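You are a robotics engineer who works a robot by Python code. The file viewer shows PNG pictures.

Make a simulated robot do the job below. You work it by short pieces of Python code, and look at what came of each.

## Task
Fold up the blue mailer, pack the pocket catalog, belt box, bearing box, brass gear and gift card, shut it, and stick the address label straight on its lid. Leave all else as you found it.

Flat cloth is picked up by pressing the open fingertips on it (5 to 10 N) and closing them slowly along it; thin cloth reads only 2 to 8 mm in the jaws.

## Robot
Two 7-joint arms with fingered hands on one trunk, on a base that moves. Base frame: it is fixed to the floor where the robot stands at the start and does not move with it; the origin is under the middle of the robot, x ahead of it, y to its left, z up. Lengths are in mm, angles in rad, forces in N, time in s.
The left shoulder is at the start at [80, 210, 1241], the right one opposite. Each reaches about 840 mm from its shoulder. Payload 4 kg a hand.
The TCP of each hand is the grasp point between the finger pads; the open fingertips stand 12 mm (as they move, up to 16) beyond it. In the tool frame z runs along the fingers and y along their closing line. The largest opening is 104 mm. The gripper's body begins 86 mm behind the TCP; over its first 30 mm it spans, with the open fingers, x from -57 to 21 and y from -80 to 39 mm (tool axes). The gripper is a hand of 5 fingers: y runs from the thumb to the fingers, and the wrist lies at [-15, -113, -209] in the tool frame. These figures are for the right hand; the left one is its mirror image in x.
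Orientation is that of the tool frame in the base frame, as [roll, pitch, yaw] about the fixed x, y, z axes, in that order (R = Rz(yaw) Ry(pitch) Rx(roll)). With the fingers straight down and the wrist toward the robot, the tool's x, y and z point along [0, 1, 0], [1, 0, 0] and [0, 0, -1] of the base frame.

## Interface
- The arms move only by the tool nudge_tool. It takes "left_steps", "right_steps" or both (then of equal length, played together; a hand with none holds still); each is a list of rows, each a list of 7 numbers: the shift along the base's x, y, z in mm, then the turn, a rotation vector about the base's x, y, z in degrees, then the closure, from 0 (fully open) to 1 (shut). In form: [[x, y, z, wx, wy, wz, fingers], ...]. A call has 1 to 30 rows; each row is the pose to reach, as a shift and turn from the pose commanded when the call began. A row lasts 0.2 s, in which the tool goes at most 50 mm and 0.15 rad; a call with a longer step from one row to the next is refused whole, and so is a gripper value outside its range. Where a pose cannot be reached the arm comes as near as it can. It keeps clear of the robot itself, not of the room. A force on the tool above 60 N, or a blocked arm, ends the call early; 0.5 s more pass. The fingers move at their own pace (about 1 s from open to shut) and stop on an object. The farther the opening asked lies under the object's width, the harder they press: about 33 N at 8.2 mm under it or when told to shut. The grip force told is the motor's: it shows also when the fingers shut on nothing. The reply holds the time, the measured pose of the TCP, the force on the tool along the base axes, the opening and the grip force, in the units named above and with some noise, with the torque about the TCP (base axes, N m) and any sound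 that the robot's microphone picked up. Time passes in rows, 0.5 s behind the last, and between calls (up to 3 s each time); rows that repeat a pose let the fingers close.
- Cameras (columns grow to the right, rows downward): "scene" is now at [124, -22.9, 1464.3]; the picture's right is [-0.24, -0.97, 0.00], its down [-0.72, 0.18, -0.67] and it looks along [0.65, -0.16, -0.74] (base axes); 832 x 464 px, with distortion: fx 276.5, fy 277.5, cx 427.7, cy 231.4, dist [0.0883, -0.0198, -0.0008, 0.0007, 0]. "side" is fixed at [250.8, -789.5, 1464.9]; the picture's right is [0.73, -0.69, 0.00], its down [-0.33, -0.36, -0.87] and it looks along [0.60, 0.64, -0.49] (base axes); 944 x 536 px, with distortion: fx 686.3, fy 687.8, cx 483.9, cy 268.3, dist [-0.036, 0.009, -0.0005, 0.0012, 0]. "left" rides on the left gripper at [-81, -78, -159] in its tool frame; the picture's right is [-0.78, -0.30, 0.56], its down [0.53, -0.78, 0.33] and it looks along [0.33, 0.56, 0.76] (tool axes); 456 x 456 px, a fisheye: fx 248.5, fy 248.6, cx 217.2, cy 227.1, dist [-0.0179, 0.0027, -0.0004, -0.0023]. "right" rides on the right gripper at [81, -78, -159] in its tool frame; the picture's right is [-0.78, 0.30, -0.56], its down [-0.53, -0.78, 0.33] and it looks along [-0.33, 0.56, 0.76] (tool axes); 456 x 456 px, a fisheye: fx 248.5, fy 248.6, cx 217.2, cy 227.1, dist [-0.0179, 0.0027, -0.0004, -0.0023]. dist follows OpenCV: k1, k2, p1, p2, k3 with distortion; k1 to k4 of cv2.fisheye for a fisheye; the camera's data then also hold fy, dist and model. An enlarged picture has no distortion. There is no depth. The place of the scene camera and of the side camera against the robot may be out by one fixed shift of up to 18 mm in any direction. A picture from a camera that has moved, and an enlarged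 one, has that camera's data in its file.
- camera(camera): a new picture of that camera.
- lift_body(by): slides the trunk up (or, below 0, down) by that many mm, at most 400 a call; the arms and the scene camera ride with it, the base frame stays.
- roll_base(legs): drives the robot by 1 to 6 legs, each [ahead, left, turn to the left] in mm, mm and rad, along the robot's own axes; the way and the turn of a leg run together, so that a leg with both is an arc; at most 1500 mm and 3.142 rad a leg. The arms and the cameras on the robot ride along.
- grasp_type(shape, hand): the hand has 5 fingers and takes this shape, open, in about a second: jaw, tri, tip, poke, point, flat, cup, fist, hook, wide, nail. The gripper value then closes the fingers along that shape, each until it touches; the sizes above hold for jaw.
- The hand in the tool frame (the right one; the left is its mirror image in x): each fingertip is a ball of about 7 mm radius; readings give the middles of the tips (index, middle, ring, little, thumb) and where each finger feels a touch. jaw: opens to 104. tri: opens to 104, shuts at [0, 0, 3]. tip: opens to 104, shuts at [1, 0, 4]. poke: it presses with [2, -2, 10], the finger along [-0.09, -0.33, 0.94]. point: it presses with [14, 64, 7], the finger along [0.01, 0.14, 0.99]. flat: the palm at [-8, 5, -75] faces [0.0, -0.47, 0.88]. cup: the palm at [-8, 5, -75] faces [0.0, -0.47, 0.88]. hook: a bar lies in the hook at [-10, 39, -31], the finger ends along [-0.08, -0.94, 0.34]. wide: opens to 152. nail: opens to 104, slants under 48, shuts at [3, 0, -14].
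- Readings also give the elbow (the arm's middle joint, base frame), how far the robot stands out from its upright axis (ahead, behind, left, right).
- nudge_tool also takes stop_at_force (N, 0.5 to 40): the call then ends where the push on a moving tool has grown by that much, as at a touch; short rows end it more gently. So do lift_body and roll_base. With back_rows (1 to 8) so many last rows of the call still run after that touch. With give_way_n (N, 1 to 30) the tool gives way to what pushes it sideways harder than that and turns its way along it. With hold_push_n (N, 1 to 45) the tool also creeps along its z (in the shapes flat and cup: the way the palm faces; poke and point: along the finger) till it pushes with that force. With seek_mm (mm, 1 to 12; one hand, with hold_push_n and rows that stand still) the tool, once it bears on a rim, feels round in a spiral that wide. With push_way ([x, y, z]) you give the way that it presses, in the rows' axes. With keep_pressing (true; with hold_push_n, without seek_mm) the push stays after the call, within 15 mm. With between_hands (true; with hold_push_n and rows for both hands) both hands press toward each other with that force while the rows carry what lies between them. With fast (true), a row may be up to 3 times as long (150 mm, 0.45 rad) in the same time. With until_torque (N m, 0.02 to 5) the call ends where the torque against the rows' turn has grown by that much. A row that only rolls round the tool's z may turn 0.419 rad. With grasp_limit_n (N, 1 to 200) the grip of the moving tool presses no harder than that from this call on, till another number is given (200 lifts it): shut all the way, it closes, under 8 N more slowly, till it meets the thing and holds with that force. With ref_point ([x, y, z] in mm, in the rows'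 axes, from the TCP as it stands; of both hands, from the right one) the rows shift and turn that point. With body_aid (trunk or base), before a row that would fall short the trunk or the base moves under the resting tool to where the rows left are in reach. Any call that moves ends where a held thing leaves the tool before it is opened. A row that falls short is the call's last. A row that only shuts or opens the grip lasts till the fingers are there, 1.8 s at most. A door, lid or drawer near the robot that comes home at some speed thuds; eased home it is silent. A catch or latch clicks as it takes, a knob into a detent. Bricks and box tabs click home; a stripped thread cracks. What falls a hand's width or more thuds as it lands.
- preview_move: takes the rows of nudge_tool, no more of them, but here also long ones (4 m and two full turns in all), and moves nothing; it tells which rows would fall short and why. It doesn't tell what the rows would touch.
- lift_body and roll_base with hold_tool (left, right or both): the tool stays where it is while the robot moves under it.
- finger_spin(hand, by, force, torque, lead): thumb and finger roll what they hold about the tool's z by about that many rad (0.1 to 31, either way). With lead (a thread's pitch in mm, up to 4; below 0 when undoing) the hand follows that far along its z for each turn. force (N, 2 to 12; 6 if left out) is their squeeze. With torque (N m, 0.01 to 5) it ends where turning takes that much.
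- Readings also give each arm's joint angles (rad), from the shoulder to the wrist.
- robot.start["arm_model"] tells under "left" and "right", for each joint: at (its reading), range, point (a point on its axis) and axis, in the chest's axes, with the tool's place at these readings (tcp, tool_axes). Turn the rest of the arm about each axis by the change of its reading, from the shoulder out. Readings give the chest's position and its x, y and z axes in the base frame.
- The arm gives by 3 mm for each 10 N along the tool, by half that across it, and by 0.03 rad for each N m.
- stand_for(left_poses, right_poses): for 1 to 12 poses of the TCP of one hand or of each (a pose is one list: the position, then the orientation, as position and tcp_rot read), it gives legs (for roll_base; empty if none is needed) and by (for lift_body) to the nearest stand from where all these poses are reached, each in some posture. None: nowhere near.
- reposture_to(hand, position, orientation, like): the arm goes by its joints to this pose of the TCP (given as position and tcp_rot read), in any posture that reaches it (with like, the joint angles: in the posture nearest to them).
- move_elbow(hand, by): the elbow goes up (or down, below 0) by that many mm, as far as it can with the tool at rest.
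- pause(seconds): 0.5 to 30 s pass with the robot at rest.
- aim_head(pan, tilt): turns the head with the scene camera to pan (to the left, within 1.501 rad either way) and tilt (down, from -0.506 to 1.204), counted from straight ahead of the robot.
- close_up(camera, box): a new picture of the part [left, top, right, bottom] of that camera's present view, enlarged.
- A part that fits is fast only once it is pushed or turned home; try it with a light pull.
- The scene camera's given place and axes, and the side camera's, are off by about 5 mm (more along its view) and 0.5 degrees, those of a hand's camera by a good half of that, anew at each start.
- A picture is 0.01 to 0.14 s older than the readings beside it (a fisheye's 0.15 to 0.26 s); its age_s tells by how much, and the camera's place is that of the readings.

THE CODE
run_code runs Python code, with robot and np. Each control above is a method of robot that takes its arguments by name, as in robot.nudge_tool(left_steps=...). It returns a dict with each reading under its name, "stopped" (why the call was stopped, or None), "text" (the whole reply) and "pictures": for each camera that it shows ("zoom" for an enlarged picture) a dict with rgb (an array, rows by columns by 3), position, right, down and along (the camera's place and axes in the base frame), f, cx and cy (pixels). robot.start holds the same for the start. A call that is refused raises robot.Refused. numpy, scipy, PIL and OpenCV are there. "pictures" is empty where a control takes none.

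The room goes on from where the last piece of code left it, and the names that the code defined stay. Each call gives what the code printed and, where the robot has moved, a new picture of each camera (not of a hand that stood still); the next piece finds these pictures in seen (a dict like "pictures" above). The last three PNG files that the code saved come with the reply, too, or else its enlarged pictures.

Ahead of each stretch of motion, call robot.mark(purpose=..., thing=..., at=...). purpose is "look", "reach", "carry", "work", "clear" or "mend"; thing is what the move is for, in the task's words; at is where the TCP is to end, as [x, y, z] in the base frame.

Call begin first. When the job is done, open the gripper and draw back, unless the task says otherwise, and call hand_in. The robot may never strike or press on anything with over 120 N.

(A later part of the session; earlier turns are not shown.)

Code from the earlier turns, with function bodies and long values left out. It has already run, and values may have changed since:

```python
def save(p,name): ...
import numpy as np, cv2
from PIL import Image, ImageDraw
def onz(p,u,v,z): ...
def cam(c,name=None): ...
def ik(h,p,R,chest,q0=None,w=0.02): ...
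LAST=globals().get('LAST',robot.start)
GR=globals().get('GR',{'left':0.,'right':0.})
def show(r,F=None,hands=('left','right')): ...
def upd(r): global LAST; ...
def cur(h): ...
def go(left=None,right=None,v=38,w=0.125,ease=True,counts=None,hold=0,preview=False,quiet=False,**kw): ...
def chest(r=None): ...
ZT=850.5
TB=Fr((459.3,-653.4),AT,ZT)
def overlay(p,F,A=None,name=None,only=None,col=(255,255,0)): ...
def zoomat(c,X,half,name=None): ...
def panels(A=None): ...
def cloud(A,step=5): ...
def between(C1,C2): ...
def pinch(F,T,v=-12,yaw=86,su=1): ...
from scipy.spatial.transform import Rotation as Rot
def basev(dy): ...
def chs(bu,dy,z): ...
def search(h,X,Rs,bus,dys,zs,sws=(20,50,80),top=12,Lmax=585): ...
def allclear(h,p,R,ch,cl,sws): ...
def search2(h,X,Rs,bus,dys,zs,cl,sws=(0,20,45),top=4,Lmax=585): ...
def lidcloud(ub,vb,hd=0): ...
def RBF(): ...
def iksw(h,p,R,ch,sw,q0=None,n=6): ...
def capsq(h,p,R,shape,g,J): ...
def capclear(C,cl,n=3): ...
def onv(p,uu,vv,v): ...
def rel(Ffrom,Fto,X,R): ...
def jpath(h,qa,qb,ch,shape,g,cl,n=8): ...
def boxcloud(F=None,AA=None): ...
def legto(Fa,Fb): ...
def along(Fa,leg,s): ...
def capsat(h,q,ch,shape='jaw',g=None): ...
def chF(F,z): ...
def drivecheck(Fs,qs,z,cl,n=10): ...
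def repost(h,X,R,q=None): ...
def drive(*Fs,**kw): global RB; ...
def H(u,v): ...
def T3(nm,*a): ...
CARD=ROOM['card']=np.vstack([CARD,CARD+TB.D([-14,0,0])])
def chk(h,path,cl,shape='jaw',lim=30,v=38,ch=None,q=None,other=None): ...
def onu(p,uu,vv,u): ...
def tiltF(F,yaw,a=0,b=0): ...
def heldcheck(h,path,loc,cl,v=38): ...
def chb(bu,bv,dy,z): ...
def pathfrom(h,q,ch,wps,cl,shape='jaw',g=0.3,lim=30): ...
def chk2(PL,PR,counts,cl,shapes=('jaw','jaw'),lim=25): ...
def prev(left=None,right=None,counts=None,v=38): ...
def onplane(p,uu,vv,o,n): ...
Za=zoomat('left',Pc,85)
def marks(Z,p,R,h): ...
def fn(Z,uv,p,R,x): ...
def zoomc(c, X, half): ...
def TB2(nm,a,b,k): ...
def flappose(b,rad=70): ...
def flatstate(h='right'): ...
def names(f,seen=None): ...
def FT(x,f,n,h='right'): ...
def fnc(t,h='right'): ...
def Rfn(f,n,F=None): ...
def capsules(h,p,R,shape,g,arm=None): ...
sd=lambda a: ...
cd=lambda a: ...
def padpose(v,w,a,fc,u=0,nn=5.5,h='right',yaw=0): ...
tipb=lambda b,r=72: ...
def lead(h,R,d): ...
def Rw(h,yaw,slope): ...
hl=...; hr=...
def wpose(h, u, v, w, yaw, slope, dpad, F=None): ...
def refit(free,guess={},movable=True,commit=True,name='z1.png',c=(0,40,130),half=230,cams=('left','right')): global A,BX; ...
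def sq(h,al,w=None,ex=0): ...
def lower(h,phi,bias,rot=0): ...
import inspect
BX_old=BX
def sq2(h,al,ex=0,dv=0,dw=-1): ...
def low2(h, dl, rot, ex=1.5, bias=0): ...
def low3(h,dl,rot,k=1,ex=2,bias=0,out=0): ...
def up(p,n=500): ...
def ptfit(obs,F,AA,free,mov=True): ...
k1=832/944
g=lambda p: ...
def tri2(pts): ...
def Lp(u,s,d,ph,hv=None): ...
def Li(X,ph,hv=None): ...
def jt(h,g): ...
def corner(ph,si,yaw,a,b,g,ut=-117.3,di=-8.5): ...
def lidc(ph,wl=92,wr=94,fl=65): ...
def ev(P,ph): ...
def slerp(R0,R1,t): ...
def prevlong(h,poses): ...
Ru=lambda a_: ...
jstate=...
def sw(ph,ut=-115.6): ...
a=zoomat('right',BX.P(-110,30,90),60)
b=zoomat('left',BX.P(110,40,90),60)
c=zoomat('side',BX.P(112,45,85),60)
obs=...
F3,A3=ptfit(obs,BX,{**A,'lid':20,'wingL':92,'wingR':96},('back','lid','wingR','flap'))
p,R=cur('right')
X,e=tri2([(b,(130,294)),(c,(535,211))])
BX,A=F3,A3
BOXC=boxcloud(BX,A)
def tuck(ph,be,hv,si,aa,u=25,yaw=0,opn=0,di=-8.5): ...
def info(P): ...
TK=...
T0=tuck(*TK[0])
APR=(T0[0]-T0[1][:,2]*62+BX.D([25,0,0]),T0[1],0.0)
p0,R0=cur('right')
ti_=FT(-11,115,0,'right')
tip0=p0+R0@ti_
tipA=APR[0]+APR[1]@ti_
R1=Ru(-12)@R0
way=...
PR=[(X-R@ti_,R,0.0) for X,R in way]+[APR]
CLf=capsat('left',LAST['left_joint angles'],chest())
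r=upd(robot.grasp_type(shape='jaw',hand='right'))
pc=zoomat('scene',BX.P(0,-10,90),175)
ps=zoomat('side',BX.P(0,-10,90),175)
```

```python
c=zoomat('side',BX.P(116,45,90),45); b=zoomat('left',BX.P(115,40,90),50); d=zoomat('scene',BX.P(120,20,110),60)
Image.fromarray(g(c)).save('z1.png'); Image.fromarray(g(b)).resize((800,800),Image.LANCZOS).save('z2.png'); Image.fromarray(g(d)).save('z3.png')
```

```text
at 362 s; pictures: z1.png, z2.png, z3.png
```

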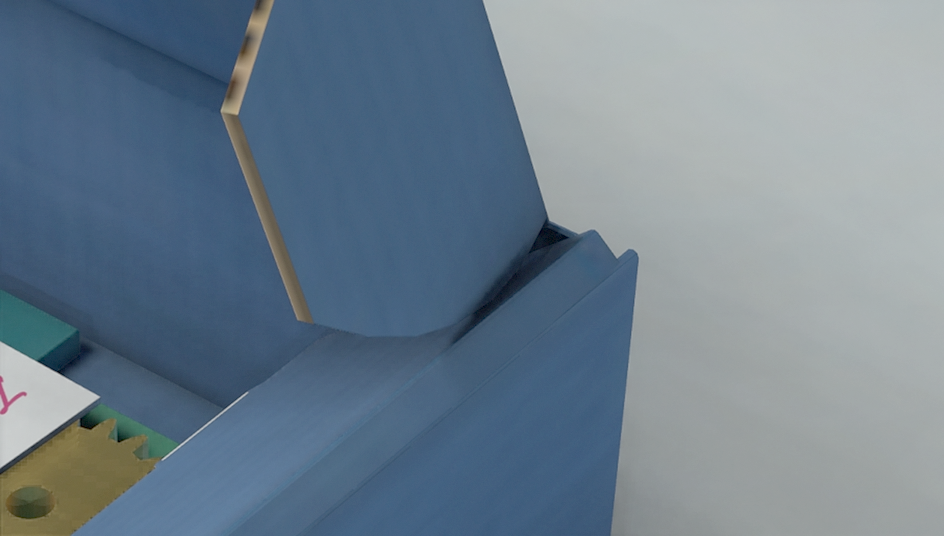

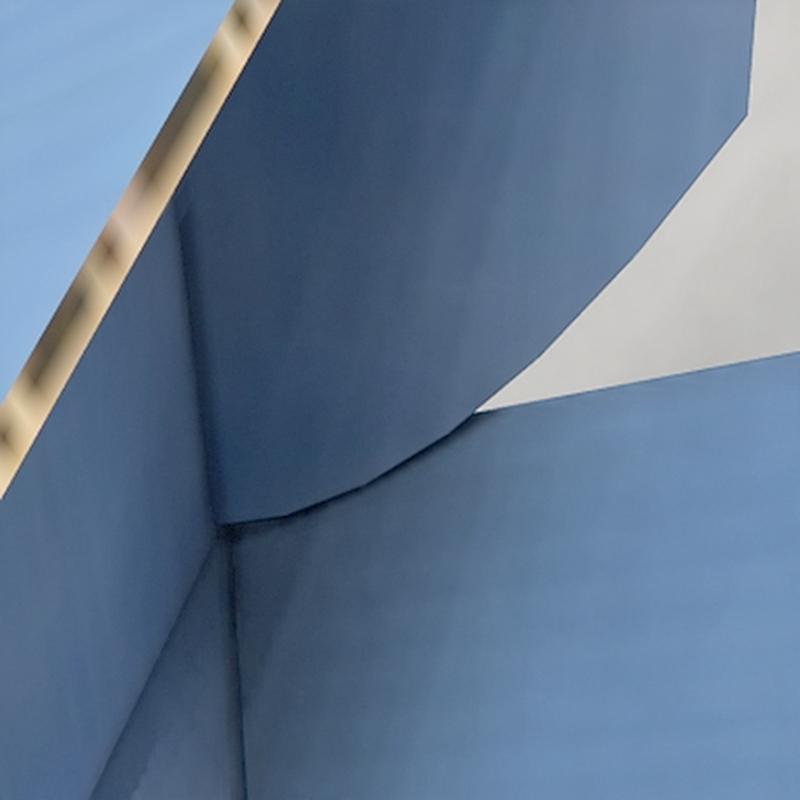

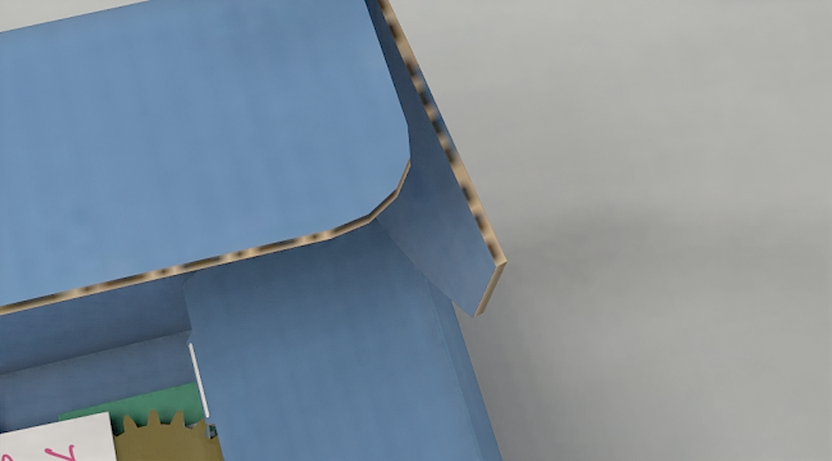

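```python
TK=[(72,68,68,122,54),(66,70,68,120,53),(58,75,69,117,51),(49,82,71,114,49)]
T0=tuck(*TK[0]); z0=T0[1][:,2]
PR=[(T0[0]-z0*28+BX.D([6,0,0]),T0[1],T0[2]-0.08),(T0[0]-z0*6,T0[1],T0[2]),*[tuck(*k) for k in TK[1:]]]
pL,RL=cur('left'); gL=GR['left']; LW=(BX.P(-215,-10,270),tiltF(BX,-30,18,-12),gL)
PL=[(pL,RL,gL),(pL,RL,gL),(pL,RL,gL),(pL+BX.D([-14,4,6]),RL,gL),(pL+BX.D([-70,0,55]),slerp(RL,LW[1],0.5),gL)]
cn=[3,2,2,2,3]
print(chk2(PL,PR,cn,CARD))
t=prev(PL,PR,counts=cn); print(t[:200])
if 'every row' in t:
    robot.mark(purpose='work',thing='lid and tuck flap of the blue mailer',at=[float(x) for x in PR[-1][0]])
    r=go(left=PL,right=PR,counts=cn,quiet=True); show(r,BX); jstate('right')
    pc=zoomat('scene',BX.P(0,-10,80),175); ps=zoomat('side',BX.P(0,-10,80),175); Ag={**A,'back':94,'lid':37,'flap':82,'wingR':83,'wingL':88}
    Image.fromarray(np.vstack([cv2.resize(overlay(pc,BX,Ag),(944,523)),overlay(ps,BX,Ag)])).save('z3.png'); save(ps,'z2.png')
```

```text
rows 13 between (63, 'indextip', 'index') {'left': (254, 'littletip'), 'right': (394, 'index')} {'left': ([1.17, 1.67, -2.08, 1.92, -0.21, -0.03, 1.77], [-854.0, -321.0, 516.0]), 'right': ([0.39, 1.4, -1.81, 1.9, 0.69, -1.42, 1.64], [-119.0, 101.0, 430.0])}
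(63, 254)
every row is in reach
left fingertips at the last pose, as now bent (base frame): [[696.0, -67.0, 1087.0], [703.0, -51.0, 1085.0], [706.0, -34.0, 1086.0], [713.0, -19.0, 1097.0], [638.0, -25.0, 1056.0
t 364.8 stopped: stopped in row 10 (left hand): the held thing left the tool; the commanded pose is now the measured one
  left tcp [-93.6  21.8 169.4] F [0.1 0.6 0.7] T [0.01, -0.02, 0.03] gap 69.6 grip 0.0 q [1.04, 1.37, -2.06, 1.75, -0.68, 0.09, 1.99]
  right tcp [ 25.8  -6.5 206.1] F [-0.6  0.4  1.2] T [-0.08, -0.01, -0.01] gap 61.5 grip 0.1 q [0.3, 1.78, -1.9, 1.61, 1.46, -1.15, 1.34]
   | right_touch: [-, -, -, -, [-0.6, -34.2, 9.2]]
   | left joints allow a turn about the tool's z of: [5.061, -2.967]
   | right joints allow a turn about the tool's z of: [1.92, -2.443]
   | heard: click, click
   | stopped in row 10 (left hand): the held thing left the tool; the commanded pose is now the measured one
right tips [[20.1, 28.8, 190.2], [36.9, 28.1, 190.0], [52.9, 29.2, 194.2], [68.3, 34.8, 204.0], [25.3, -44.2, 215.8]]
  touch [None, None, None, None, [26.3, -41.8, 208.6]]
at 365 s; pictures: scene, right, left, side, z3.png, z2.png
```

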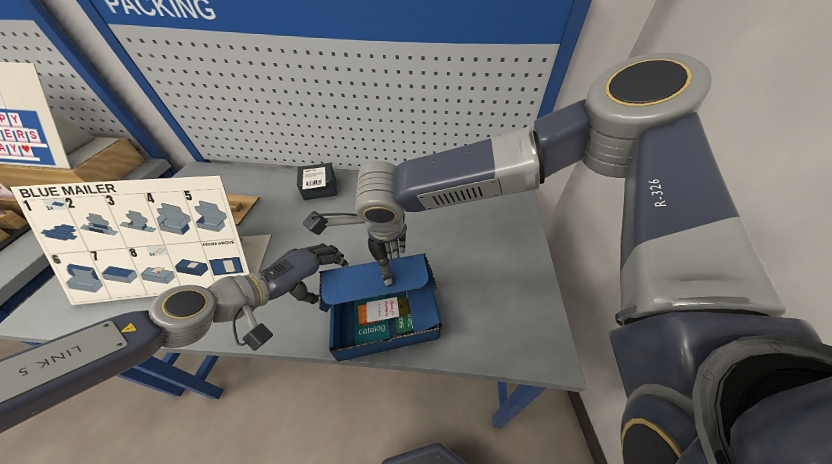

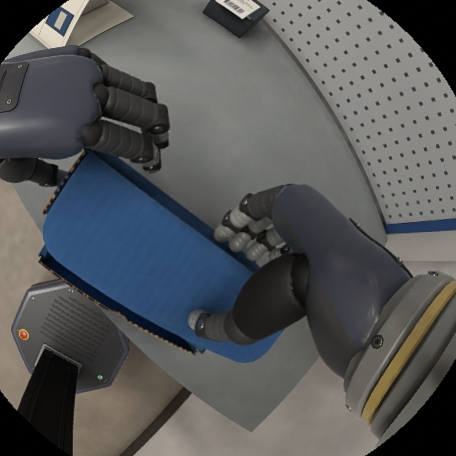

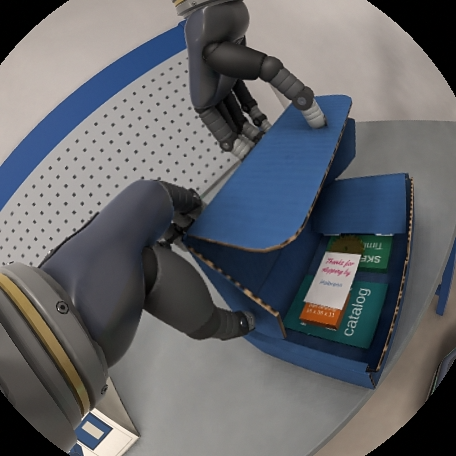

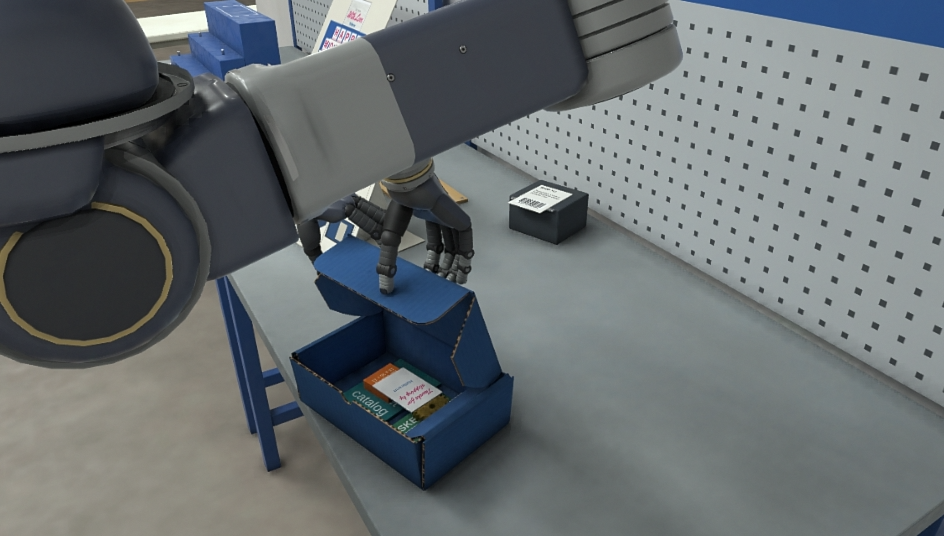

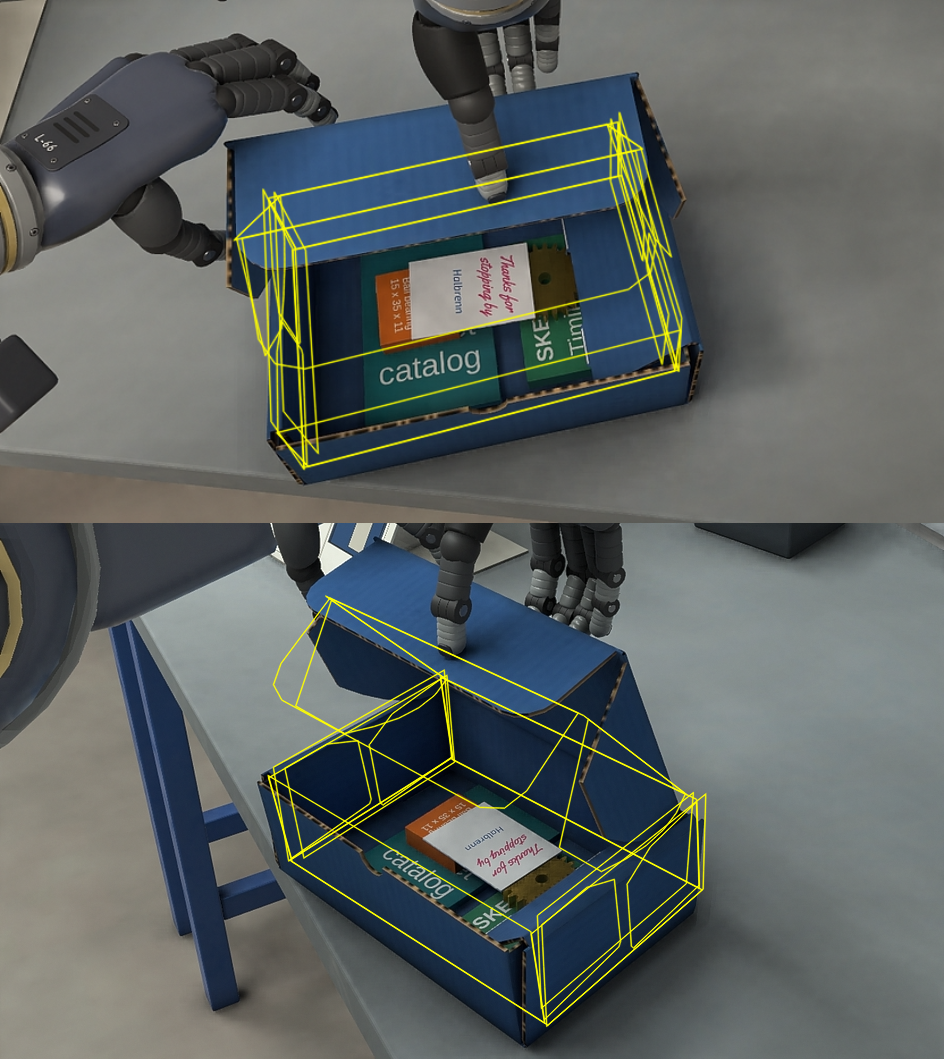

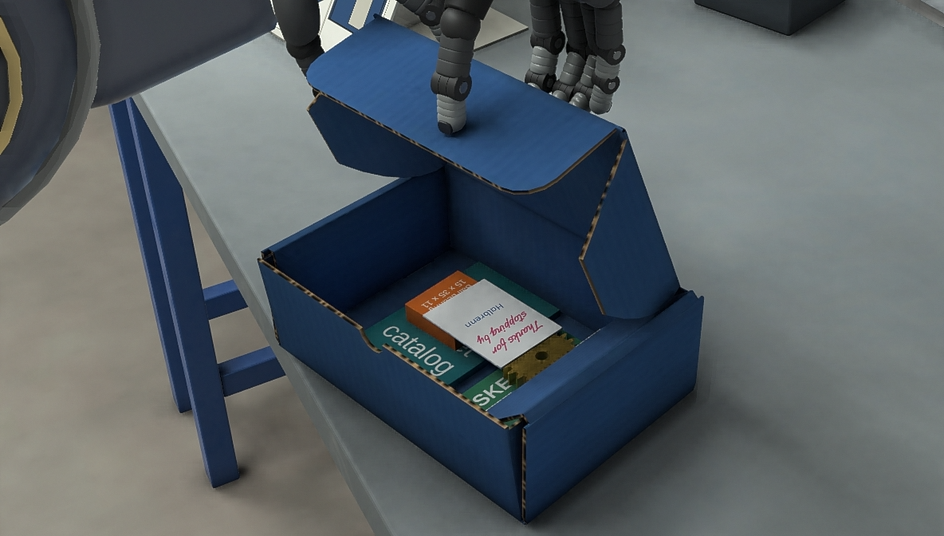

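```python
a=zoomat('left',BX.P(95,-10,35),85); b=zoomat('side',BX.P(-105,-10,35),90); c=zoomat('scene',BX.P(0,-30,30),135)
Image.fromarray(g(a)).resize((900,900),Image.LANCZOS).save('z1.png'); Image.fromarray(g(b)).save('z2.png'); Image.fromarray(g(c)).resize((1248,692),Image.LANCZOS).save('z3.png')
print(LAST['text'][-600:])
```

```text
56, -1.152, 1.344]
right_elbow: [585.5, -530.4, 1396.3]
left joints allow a turn about the tool's z of: [5.061, -2.967]
right joints allow a turn about the tool's z of: [1.92, -2.443]
trunk travel left (down, up): [-704.0, 136.0]
robot x, y, heading: [195.7, -259.6, 0.12]
stands out: [561.0, 270.0, 543.0, 381.0]
chest position: [201.4, -261.4, 1326.6]
chest axes: [[0.9929, 0.1188, -0.0032], [-0.1188, 0.9929, -0.0004], [0.0031, 0.0008, 1.0]]
head pan, tilt: [-0.239, 0.836]
heard: click, click
stopped in row 10 (left hand): the held thing left the tool; the commanded pose is now the measured one
at 365 s; pictures: z1.png, z2.png, z3.png
```

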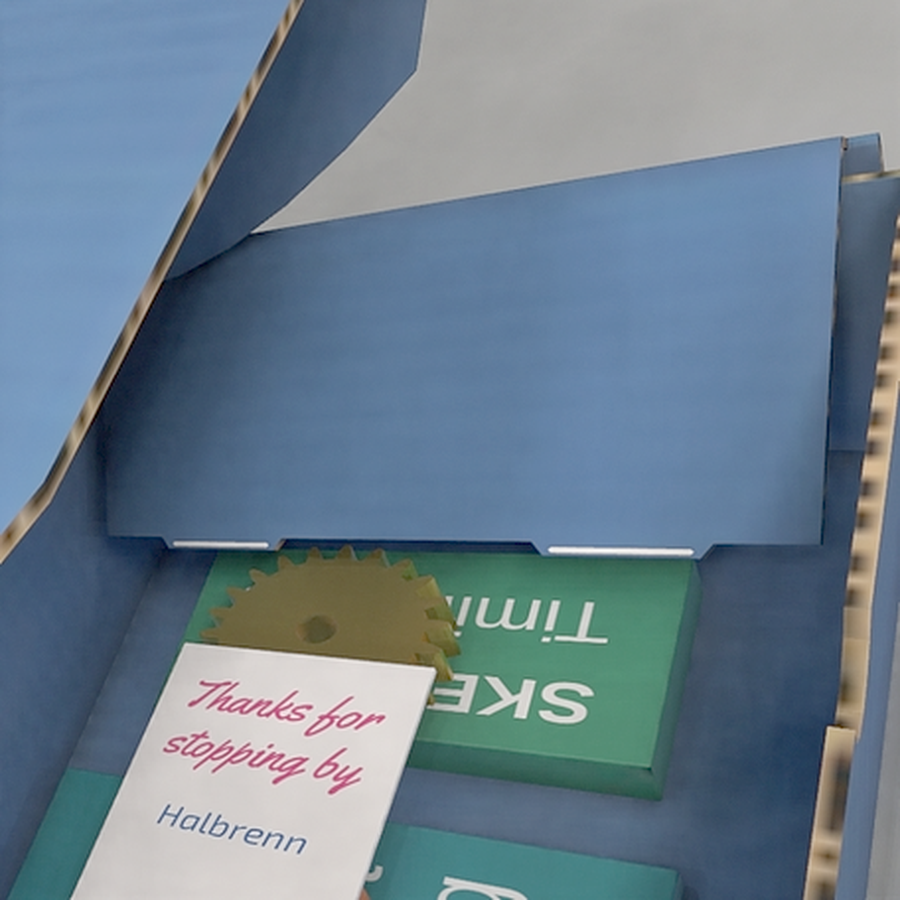

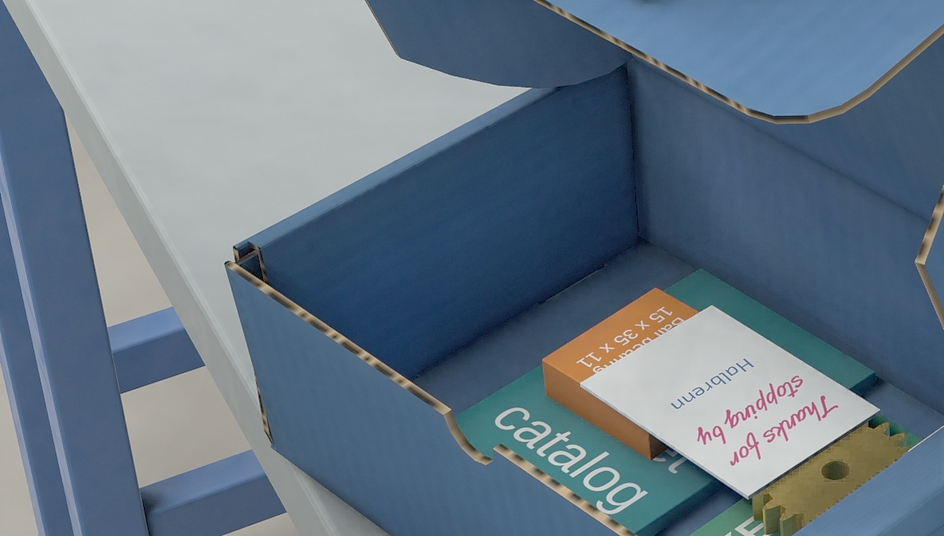

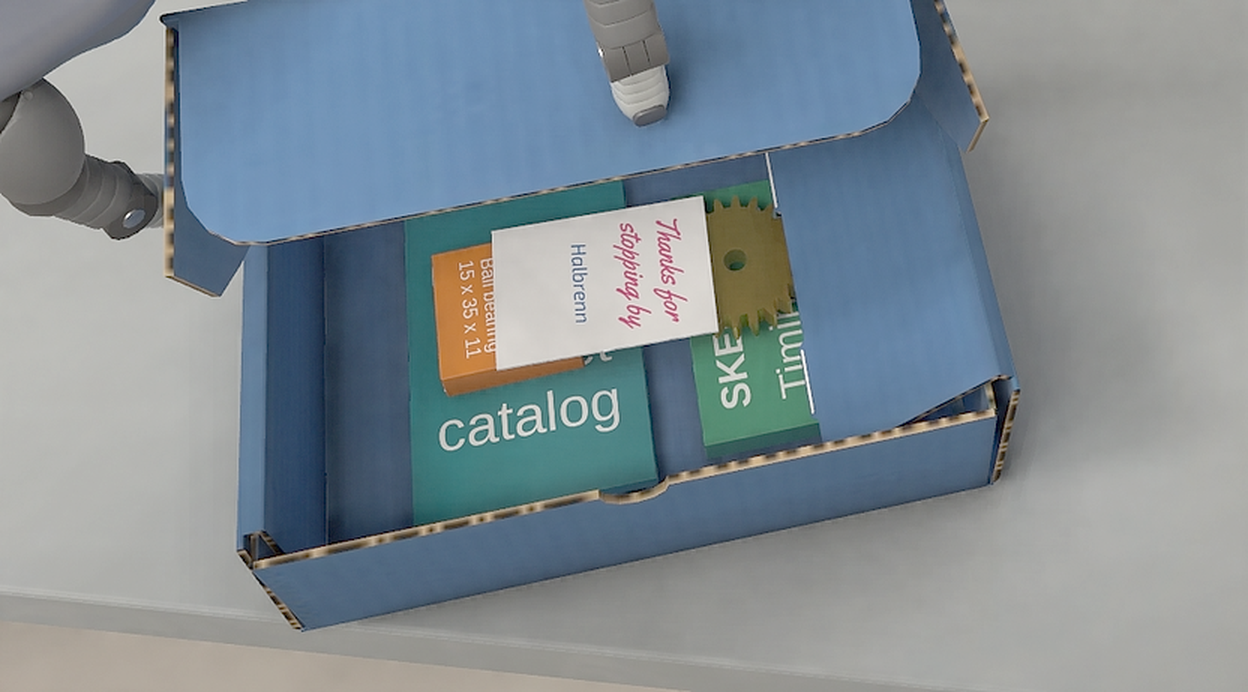

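```python
import linecache,os,re
ks=sorted([k for k in linecache.cache if re.fullmatch(r'code\d+',k)],key=lambda k:int(k[4:])); print(ks[0],ks[-1],len(ks))
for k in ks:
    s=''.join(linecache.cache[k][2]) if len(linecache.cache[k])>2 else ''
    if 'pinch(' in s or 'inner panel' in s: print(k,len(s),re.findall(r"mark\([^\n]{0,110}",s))
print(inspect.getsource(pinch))
print(sorted([(round(os.path.getmtime(f)),f) for f in os.listdir('.') if f.endswith('.png')])[-30:])
```

```text
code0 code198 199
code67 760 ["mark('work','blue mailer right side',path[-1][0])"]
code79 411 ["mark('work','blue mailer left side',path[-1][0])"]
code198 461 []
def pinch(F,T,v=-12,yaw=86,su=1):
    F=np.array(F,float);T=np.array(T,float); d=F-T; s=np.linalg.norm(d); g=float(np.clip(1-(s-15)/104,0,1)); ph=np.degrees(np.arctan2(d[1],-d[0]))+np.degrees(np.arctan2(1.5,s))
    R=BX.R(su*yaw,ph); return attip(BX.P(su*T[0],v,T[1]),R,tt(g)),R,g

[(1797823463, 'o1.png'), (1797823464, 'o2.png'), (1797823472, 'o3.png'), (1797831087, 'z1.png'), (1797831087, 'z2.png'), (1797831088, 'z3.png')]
at 365 s; pictures: none, as the robot has not moved
```

```python
names_=['pa','pb','pd','sc','z','pl_','pr_','Zs','Zh','Zc','Zg','Zb1','Zb2','Zg1','Zg2','Z','Zq','a2','b2','hl','hr','Za','Zb','Zc_','Zd','Z1','Z2','Z3']
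T=[]
for n in names_:
    im=cv2.resize(g(globals()[n]),(320,240),interpolation=cv2.INTER_AREA).copy(); cv2.putText(im,n,(4,18),0,0.6,(255,0,0),2); T.append(im)
while len(T)%5: T.append(np.zeros_like(T[0]))
Image.fromarray(np.vstack([np.hstack(T[i:i+5]) for i in range(0,len(T),5)])).save('z1.png')
```

```text
at 365 s; pictures: z1.png
```

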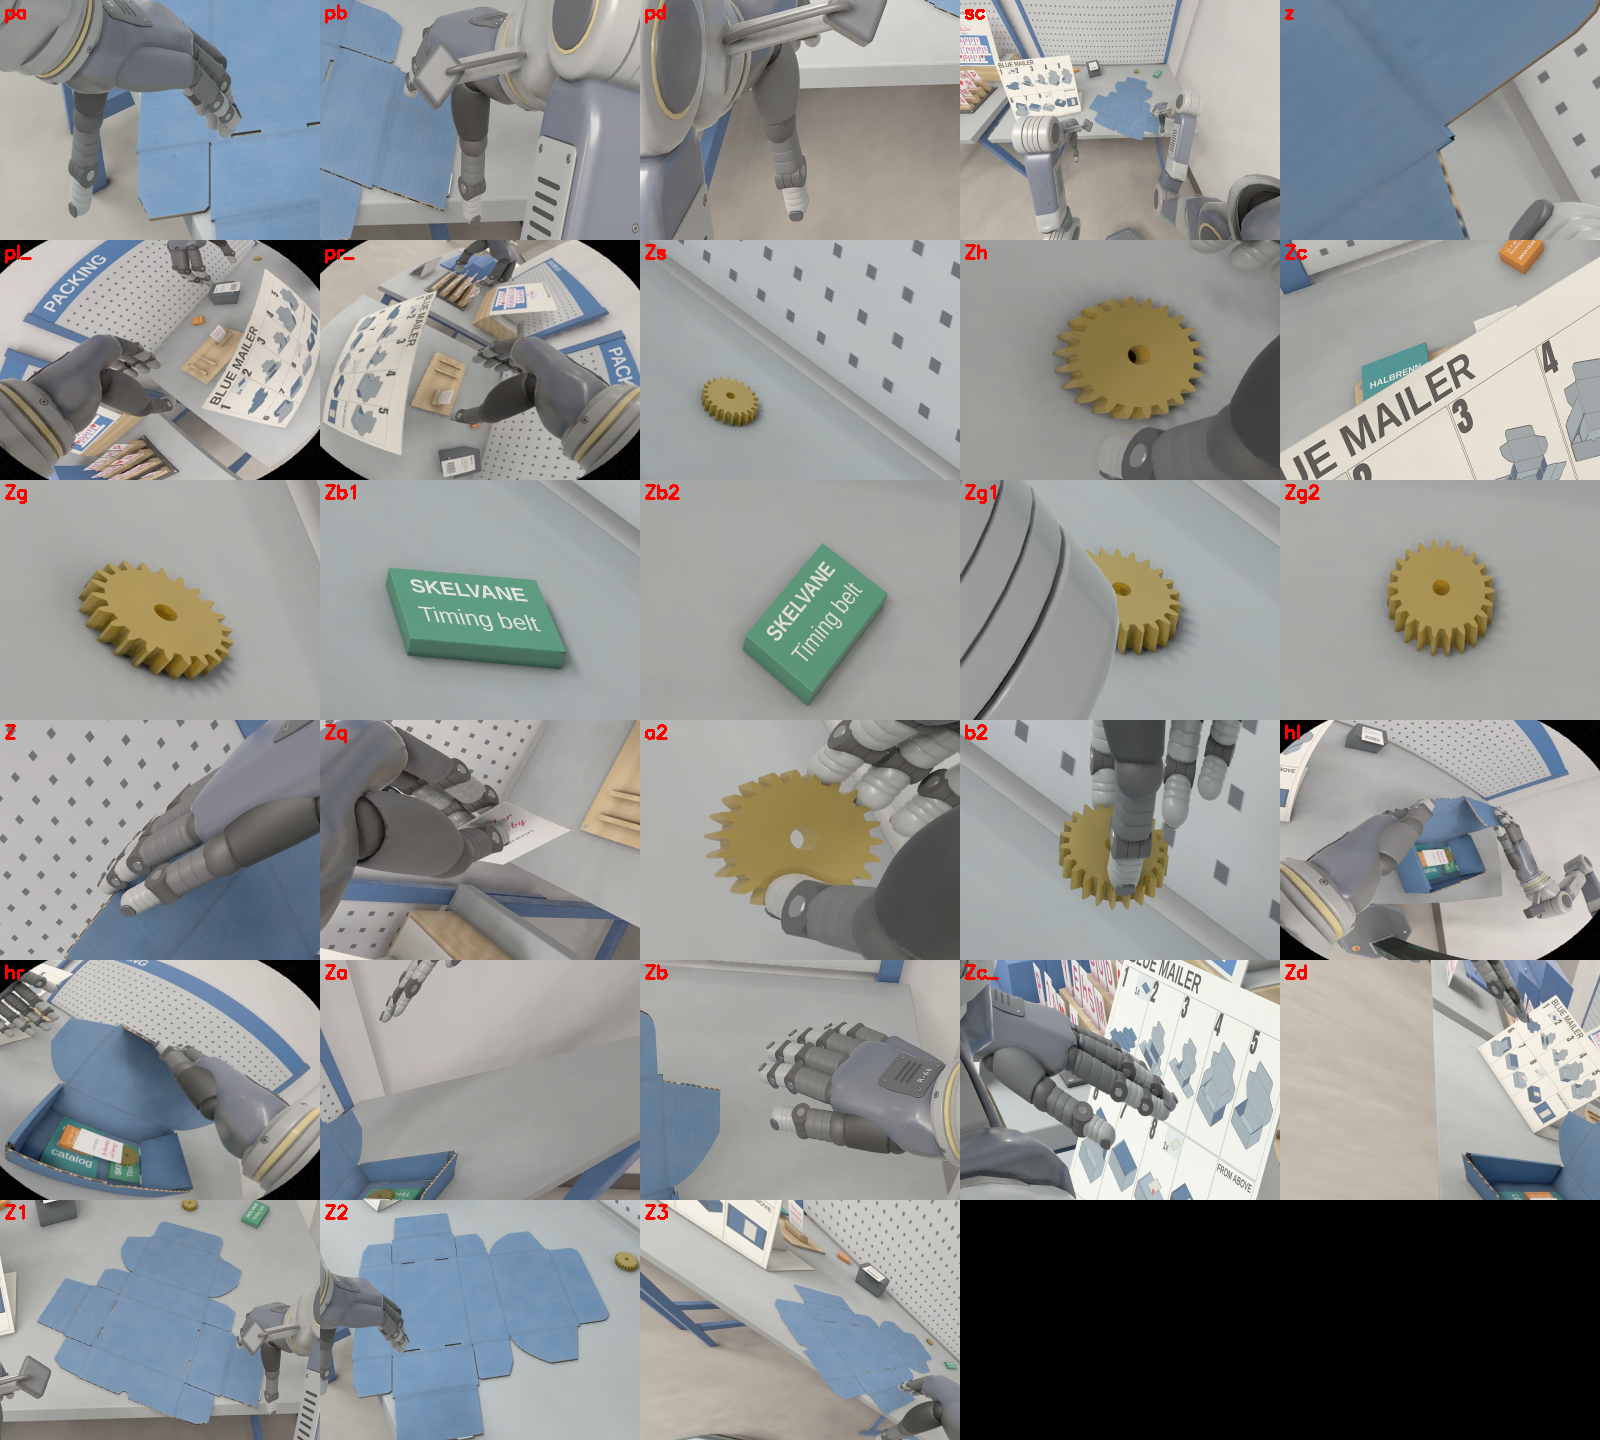

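```python
f2=lambda p,box,s: np.array(Image.fromarray(g(p)).crop(box).resize((s,s),Image.LANCZOS))
print(hl['rgb'].shape,hr['rgb'].shape,Za['rgb'].shape)
Image.fromarray(np.hstack([f2(hl,(150,170,330,350),520),f2(hr,(110,250,290,430),520),f2(Za,(0,256,200,456),520)])).save('z1.png')
b1=zoomat('side',BX.P(-113,35,5),32); b2=zoomat('scene',BX.P(-113,-20,10),50)
Image.fromarray(g(b1)).save('z2.png'); Image.fromarray(g(b2)).save('z3.png')
```

```text
(456, 456, 3) (456, 456, 3) (456, 456, 3)
at 365 s; pictures: z1.png, z2.png, z3.png
```

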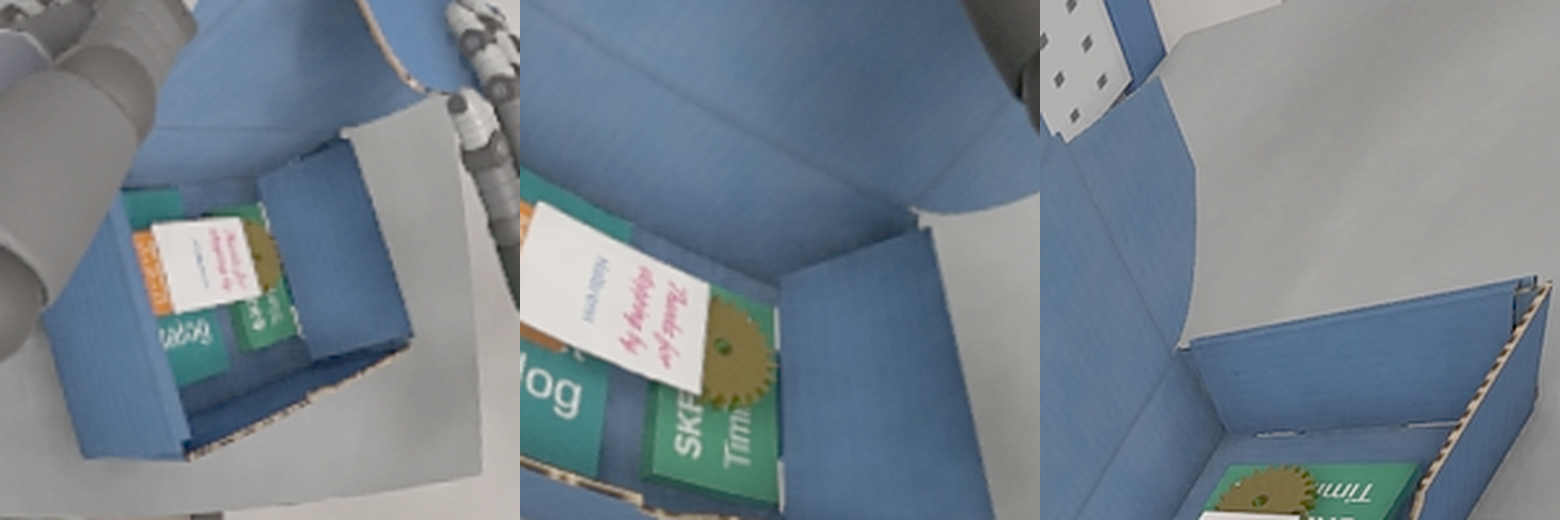

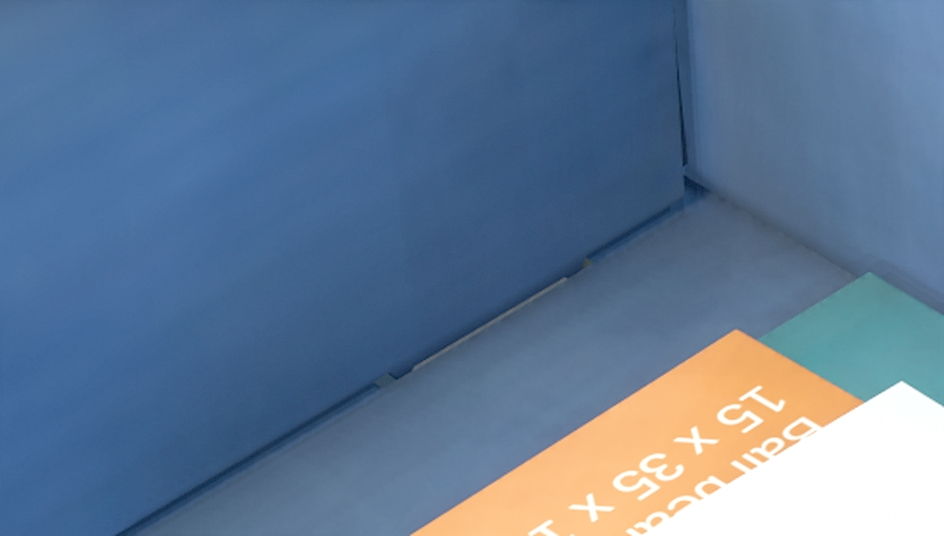

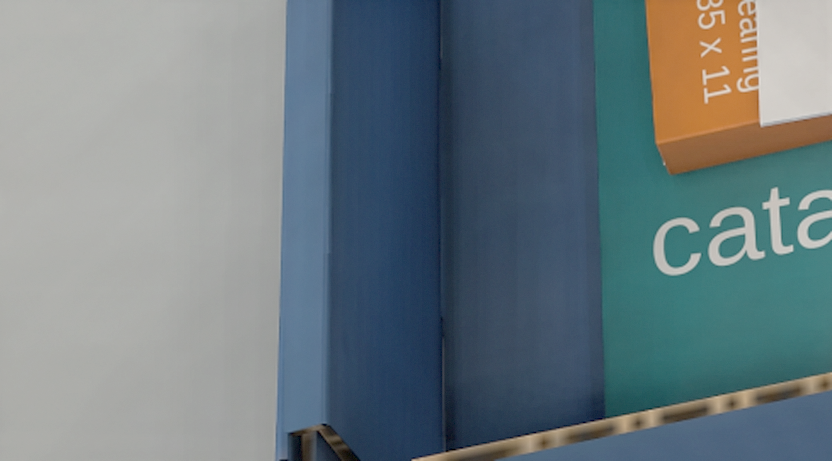

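```python
obs=[(pc,(-121,-78.5,0),0,(303*k1,484*k1)),(pc,(121,-78.5,0),0,(690*k1,402*k1)),(pc,'lid',3,(226*k1,142*k1)),(pc,'lid',2,(636*k1,75*k1)),
 (ps,(-121,-78.5,0),0,(280,345)),(ps,(121,-78.5,0),0,(524,521)),(ps,(122,78,0),0,(697,391)),(ps,'lid',2,(625,130)),(ps,'lid',3,(377,17)),
 (ps,'wingR',6,(583,259)),(ps,'wingR',5,(604,314)),(ps,'wingL',6,(309,108)),(ps,'wingL',5,(339,164)),(pc,'wingR',6,(685*k1,196*k1)),(pc,'wingL',6,(228*k1,289*k1))]
F3,A3=ptfit(obs,BX,{**A,'back':93,'lid':18,'wingL':82,'wingR':75,'flap':78},('back','lid','wingR','wingL'))
p,R=cur('right'); th=F3.inv(p+R@np.array(LAST['right_touch'][4])); Pn=panels(A3); cr=Pn['lid'][2]; ang=np.degrees(np.arctan2(th[2]-1.5-cr[2],cr[1]-th[1])); A3['flap']=180-A3['back']-A3['lid']-ang
print('thumb',th.round(1),'crease',cr.round(1),'flap',A3['flap'])
for nm,pts in (('panel front bottom',[(a,(822*456/900,543*456/900)),(zoomat('scene',BX.P(0,-30,30),135),(820/1.5,441/1.5))]),):
    X,e=tri2(pts); print(nm,F3.inv(X).round(1),e)
pl=cam('left')
Image.fromarray(np.vstack([cv2.resize(overlay(pc,F3,A3),(944,523)),overlay(ps,F3,A3)])).save('z3.png'); Image.fromarray(cv2.resize(overlay(pl,F3,A3),(800,800))).save('z1.png')
print(TB.inv(F3.o),np.degrees(F3.a-TB.a),TB.inv(F3.P(-122,-78,0)), F3.inv(chest()[0]))
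```

```text
shift [  3.9 -13.7  -2.8] {'back': 90.6, 'lid': 19.8, 'wingR': 76.7, 'wingL': 80.5} res [[0.9, -0.7], [-2.0, -0.7], [1.2, 0.2], [0.1, -1.0], [-1.0, 0.0], [-0.2, 2.5], [-0.8, -1.5], [0.1, 0.0], [-0.5, -1.7], [-0.5, 0.2], [1.6, 1.1], [-1.5, 0.5], [-0.2, -1.0], [-0.5, 1.6], [0.8, -1.9]]
thumb [ 23.8 -27.  208.6] crease [110.   24.2 219.1] flap 82.76744317928454
panel front bottom [ 60.6 -73.4  43.3] [3.9, 3.9]
[-473.6  102.7    0. ] 16.840395355444205 [-567.8   -7.3    0. ] [   9.8 -456.9  476.1]
at 365 s; pictures: z3.png, z1.png
```

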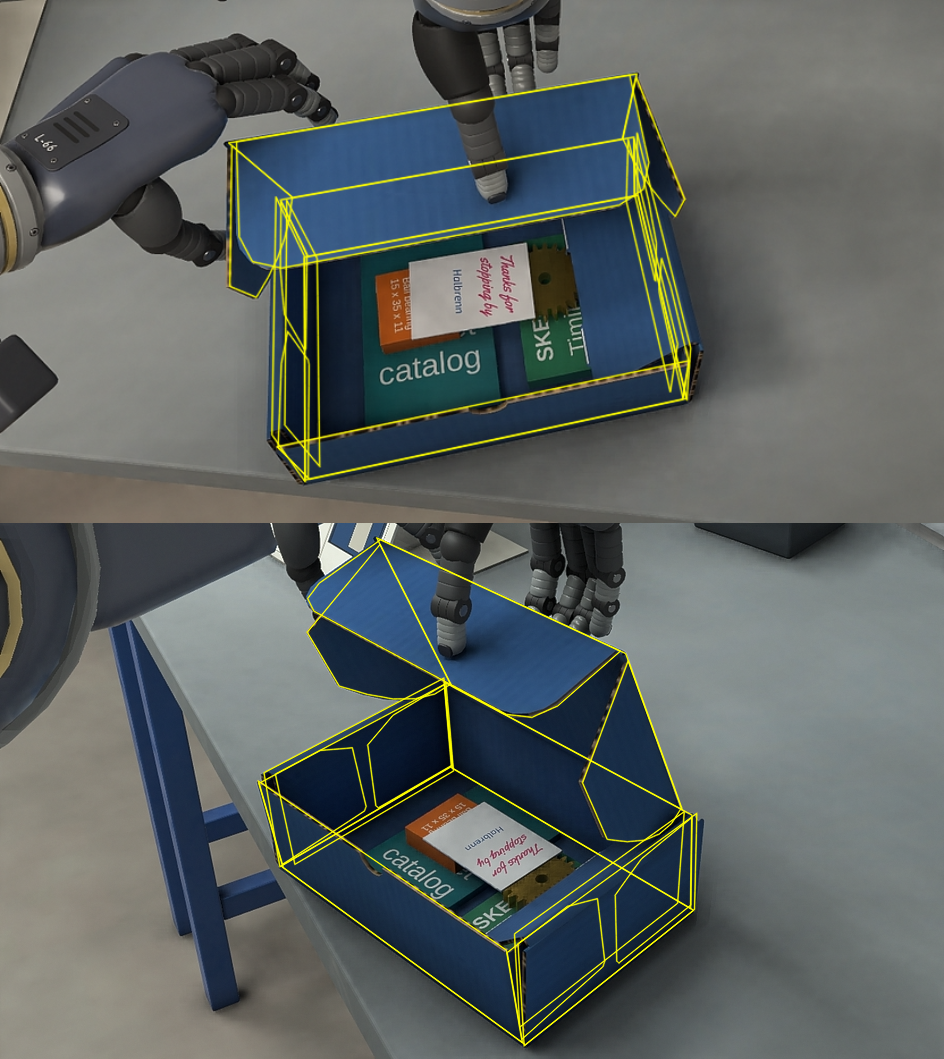

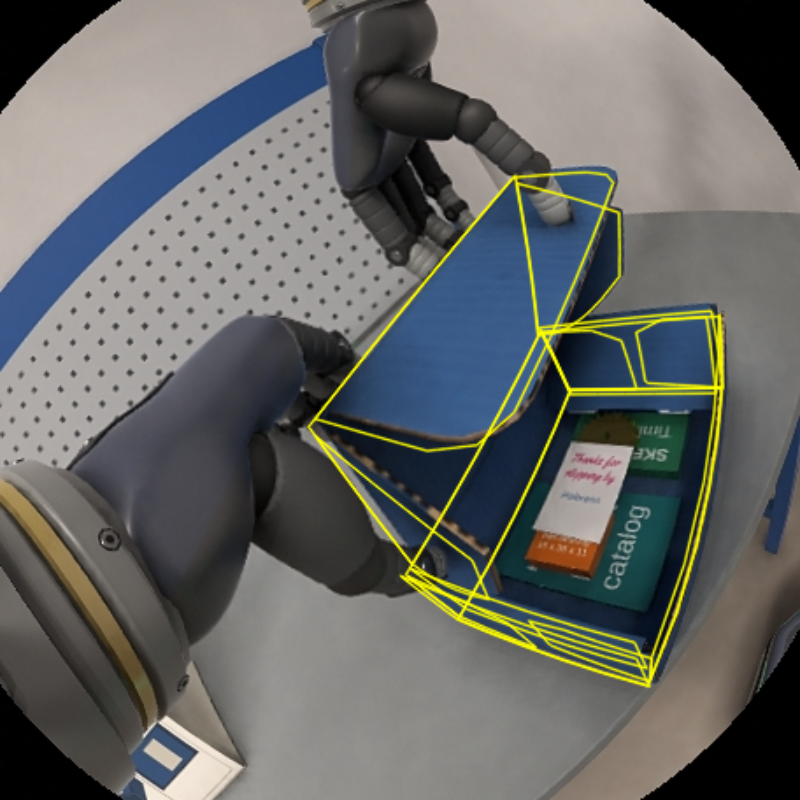

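```python
BX,A=F3,A3
cS=zoomat('scene',BX_old.P(0,0,0),1) if False else c
for nm,pts in (('tab front end',[(a,(692*456/900,552*456/900)),(c,(812/1.5,412/1.5))]),('back tab front end',[(a,(268*456/900,545*456/900)),(c,(775/1.5,205/1.5))]),('roll front inner',[(a,(842*456/900,138*456/900)),(c,(1003/1.5,378/1.5))]),('roll front outer',[(a,(880*456/900,134*456/900)),(c,(1020/1.5,390/1.5))])):
    X,e=tri2(pts); print(nm,BX.inv(X).round(1),e)
print('side cam roll outer',BX.inv(onz(ps,527,424,ZT+82)).round(1),BX.inv(onz(ps,704,298,ZT+83.5)).round(1))
Cc=cloud(A,4); print(Cc.keys())
BOXC=np.vstack([BX.P(v) for k,v in Cc.items() if k not in ('innerR','sideR','frontR','backR','topR')])
def wp(T,F,v=-30,tilt=38,yaw=0):
    T=np.array(T,float);F=np.array(F,float); d=F-T; s=np.linalg.norm(d); g_=float(np.clip(1-(s-14.7)/104,0,1)); ph=np.degrees(np.arctan2(d[1],d[0]))
    R=Ru(tilt)@Rot.from_rotvec(np.radians(-ph)*BX.D([0,1,0])).as_matrix()@BX.R(-90+yaw,0,0); ti,tt_=jt('left',g_)
    return BX.P(T[0],v,T[1])-R@tt_,R,g_
CRt=capsat('right',LAST['right_joint angles'],chest())
def evw(P):
    p,R,g_=P; q,e1,e2,J=ik('left',p,R,chest(),np.array(LAST['left_joint angles'])); C=capsq('left',p,R,'jaw',g_,J)
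    return BX.inv(p+R@jt('left',g_)[0]).round().tolist(),round(g_,2),capclear(C,BOXC,3),between(C,CRt),round(e1),np.round(q,2).tolist()
for T,F in (((66,60),(142,58)),((80,50),(136,50)),((95,43),(132,44)),((107,41),(129,42))):
    for tl,v in ((38,-30),(32,-34)): print(T,tl,evw(wp(T,F,v,tl)))
```

```text
tab front end [ 60.8 -57.3  37.9] [0.8, 0.8]
back tab front end [61.2 23.4 37.1] [1.9, 1.9]
roll front inner [122.5 -78.4  85.2] [0.1, 0.1]
roll front outer [127.4 -82.4  81.4] [0.5, 0.5]
side cam roll outer [127.5 -77.3  82. ] [131.3  72.4  83.5]
dict_keys(['base', 'front', 'frontL', 'frontR', 'back', 'backL', 'backR', 'lid', 'flap', 'wingL', 'wingR', 'sideL', 'innerL', 'sideR', 'innerR'])
(66, 60) 38 ([142.0, -33.0, 54.0], 0.41, [(6, 'palm'), (14, 'little'), (14, 'littletip')], (43, 'flange', 'thumbtip'), 0, [0.14, 1.2, -2.13, 1.6, 0.05, -0.67, 0.61])
(66, 60) 32 ([142.0, -38.0, 54.0], 0.41, [(0, 'palm'), (10, 'little'), (15, 'littletip')], (32, 'flange', 'thumbtip'), 0, [0.11, 1.28, -2.16, 1.59, 0.21, -0.58, 0.63])
(80, 50) 38 ([136.0, -34.0, 46.0], 0.6, [(10, 'palm'), (10, 'thumbbase'), (15, 'littletip')], (47, 'flange', 'thumbtip'), 0, [0.15, 1.16, -2.14, 1.57, -0.01, -0.63, 0.63])
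(80, 50) 32 ([136.0, -39.0, 46.0], 0.6, [(4, 'palm'), (13, 'thumbbase'), (14, 'little')], (35, 'flange', 'thumbtip'), 0, [0.11, 1.26, -2.17, 1.56, 0.15, -0.55, 0.67])
(95, 43) 38 ([132.0, -35.0, 39.0], 0.79, [(6, 'thumbbase'), (13, 'palm'), (13, 'thumb')], (51, 'flange', 'thumbtip'), 0, [0.15, 1.14, -2.14, 1.54, -0.06, -0.6, 0.66])
(95, 43) 32 ([132.0, -39.0, 40.0], 0.79, [(7, 'palm'), (9, 'thumbbase'), (14, 'thumb')], (38, 'flange', 'thumbtip'), 0, [0.11, 1.23, -2.18, 1.53, 0.09, -0.51, 0.71])
(107, 41) 38 ([129.0, -35.0, 37.0], 0.93, [(4, 'thumbbase'), (12, 'palm'), (13, 'thumb')], (52, 'flange', 'thumbtip'), 0, [0.14, 1.13, -2.14, 1.52, -0.09, -0.57, 0.69])
(107, 41) 32 ([129.0, -39.0, 38.0], 0.93, [(8, 'thumbbase'), (9, 'palm'), (14, 'thumb')], (39, 'flange', 'thumbtip'), 0, [0.11, 1.22, -2.18, 1.51, 0.05, -0.49, 0.74])
at 365 s; pictures: none, as the robot has not moved
```

```python
WS=[((68,70),(146,62),-42,46),((76,59),(136,54),-36,42),((85.5,49.5),(133,47),-33,39),((96,43),(131,43),-31,36),((107,40),(129,41),-31,35)]
for s in WS: print(s,evw(wp(*s))[:4])
S1=wp(*WS[0]); pL,RL=cur('left'); print(BX.inv(pL).round(),BX.inv(S1[0]).round())
pre=(S1[0]-S1[1][:,2]*62,S1[1],S1[2])
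PL=[(pL+BX.D([-55,2,28]),RL,0.3),(BX.P(-195,-30,205),slerp(RL,S1[1],0.15),0.3),(BX.P(-165,-135,180),slerp(RL,S1[1],0.4),0.33),(BX.P(-30,-165,150),slerp(RL,S1[1],0.75),S1[2]),(BX.P(75,-125,128),S1[1],S1[2]),(S1[0]-S1[1][:,2]*35,S1[1],S1[2]),S1]
ALLB=np.vstack([boxcloud(BX,A),CARD]); 
print(chk('left',PL,np.vstack([BOXC,CARD]),'jaw',lim=18,other=CRt))
print(prev(PL,None)[:200]); print(prevlong('left',PL+[wp(*s) for s in WS])[:100])
```

```text
((68, 70), (146, 62), -42, 46) ([146.0, -40.0, 60.0], 0.39, [(13, 'thumb'), (15, 'thumbbase'), (18, 'littletip')], (71, 'palm', 'thumbtip'))
((76, 59), (136, 54), -36, 42) ([136.0, -37.0, 51.0], 0.56, [(10, 'thumbbase'), (13, 'littletip'), (13, 'thumb')], (61, 'flange', 'thumbtip'))
((85.5, 49.5), (133, 47), -33, 39) ([133.0, -36.0, 43.0], 0.68, [(7, 'thumbbase'), (12, 'thumb'), (15, 'palm')], (55, 'flange', 'thumbtip'))
((96, 43), (131, 43), -31, 36) ([131.0, -35.0, 39.0], 0.8, [(7, 'thumbbase'), (11, 'palm'), (14, 'thumb')], (47, 'flange', 'thumbtip'))
((107, 40), (129, 41), -31, 35) ([129.0, -36.0, 37.0], 0.93, [(6, 'thumbbase'), (11, 'palm'), (14, 'thumb')], (45, 'flange', 'thumbtip'))
[-99.  31. 169.] [108. -41.  69.]
[-593.   99.  178.] [(12, 'indextip'), (16, 'index')] 0 0 (80, 'indextip', 'index')
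[-352.   55.  102.] [(16, 'thumbtip'), (19, 'indextip')] 0 0 (95, 'palm', 'thumbtip')
[-353.   83.   81.] [(13, 'thumb'), (16, 'thumbtip')] 0 0 (78, 'palm', 'thumbtip')
[-359.   95.   69.] [(13, 'thumb'), (15, 'thumbbase')] 0 0 (71, 'palm', 'thumbtip')
rows 18 worst (12, 'indextip') end q [0.36, 0.47, -1.65, 1.63, -0.16, -0.85, -0.28] elbow [-659. -231.  210.]
(True, 12)
every row is in reach
left fingertips at the last pose, as now bent (base frame): [[630.0, -362.0, 910.0], [642.0, -361.0, 923.0], [651.0, -362.0, 938.0], [652.0, -362.0, 956.0], [620.0, -278.0, 921.0
every row is in reach
left fingertips at the last pose, as now bent (base frame): [[634.0, -373.0, 8
at 365 s; pictures: scene, side
```

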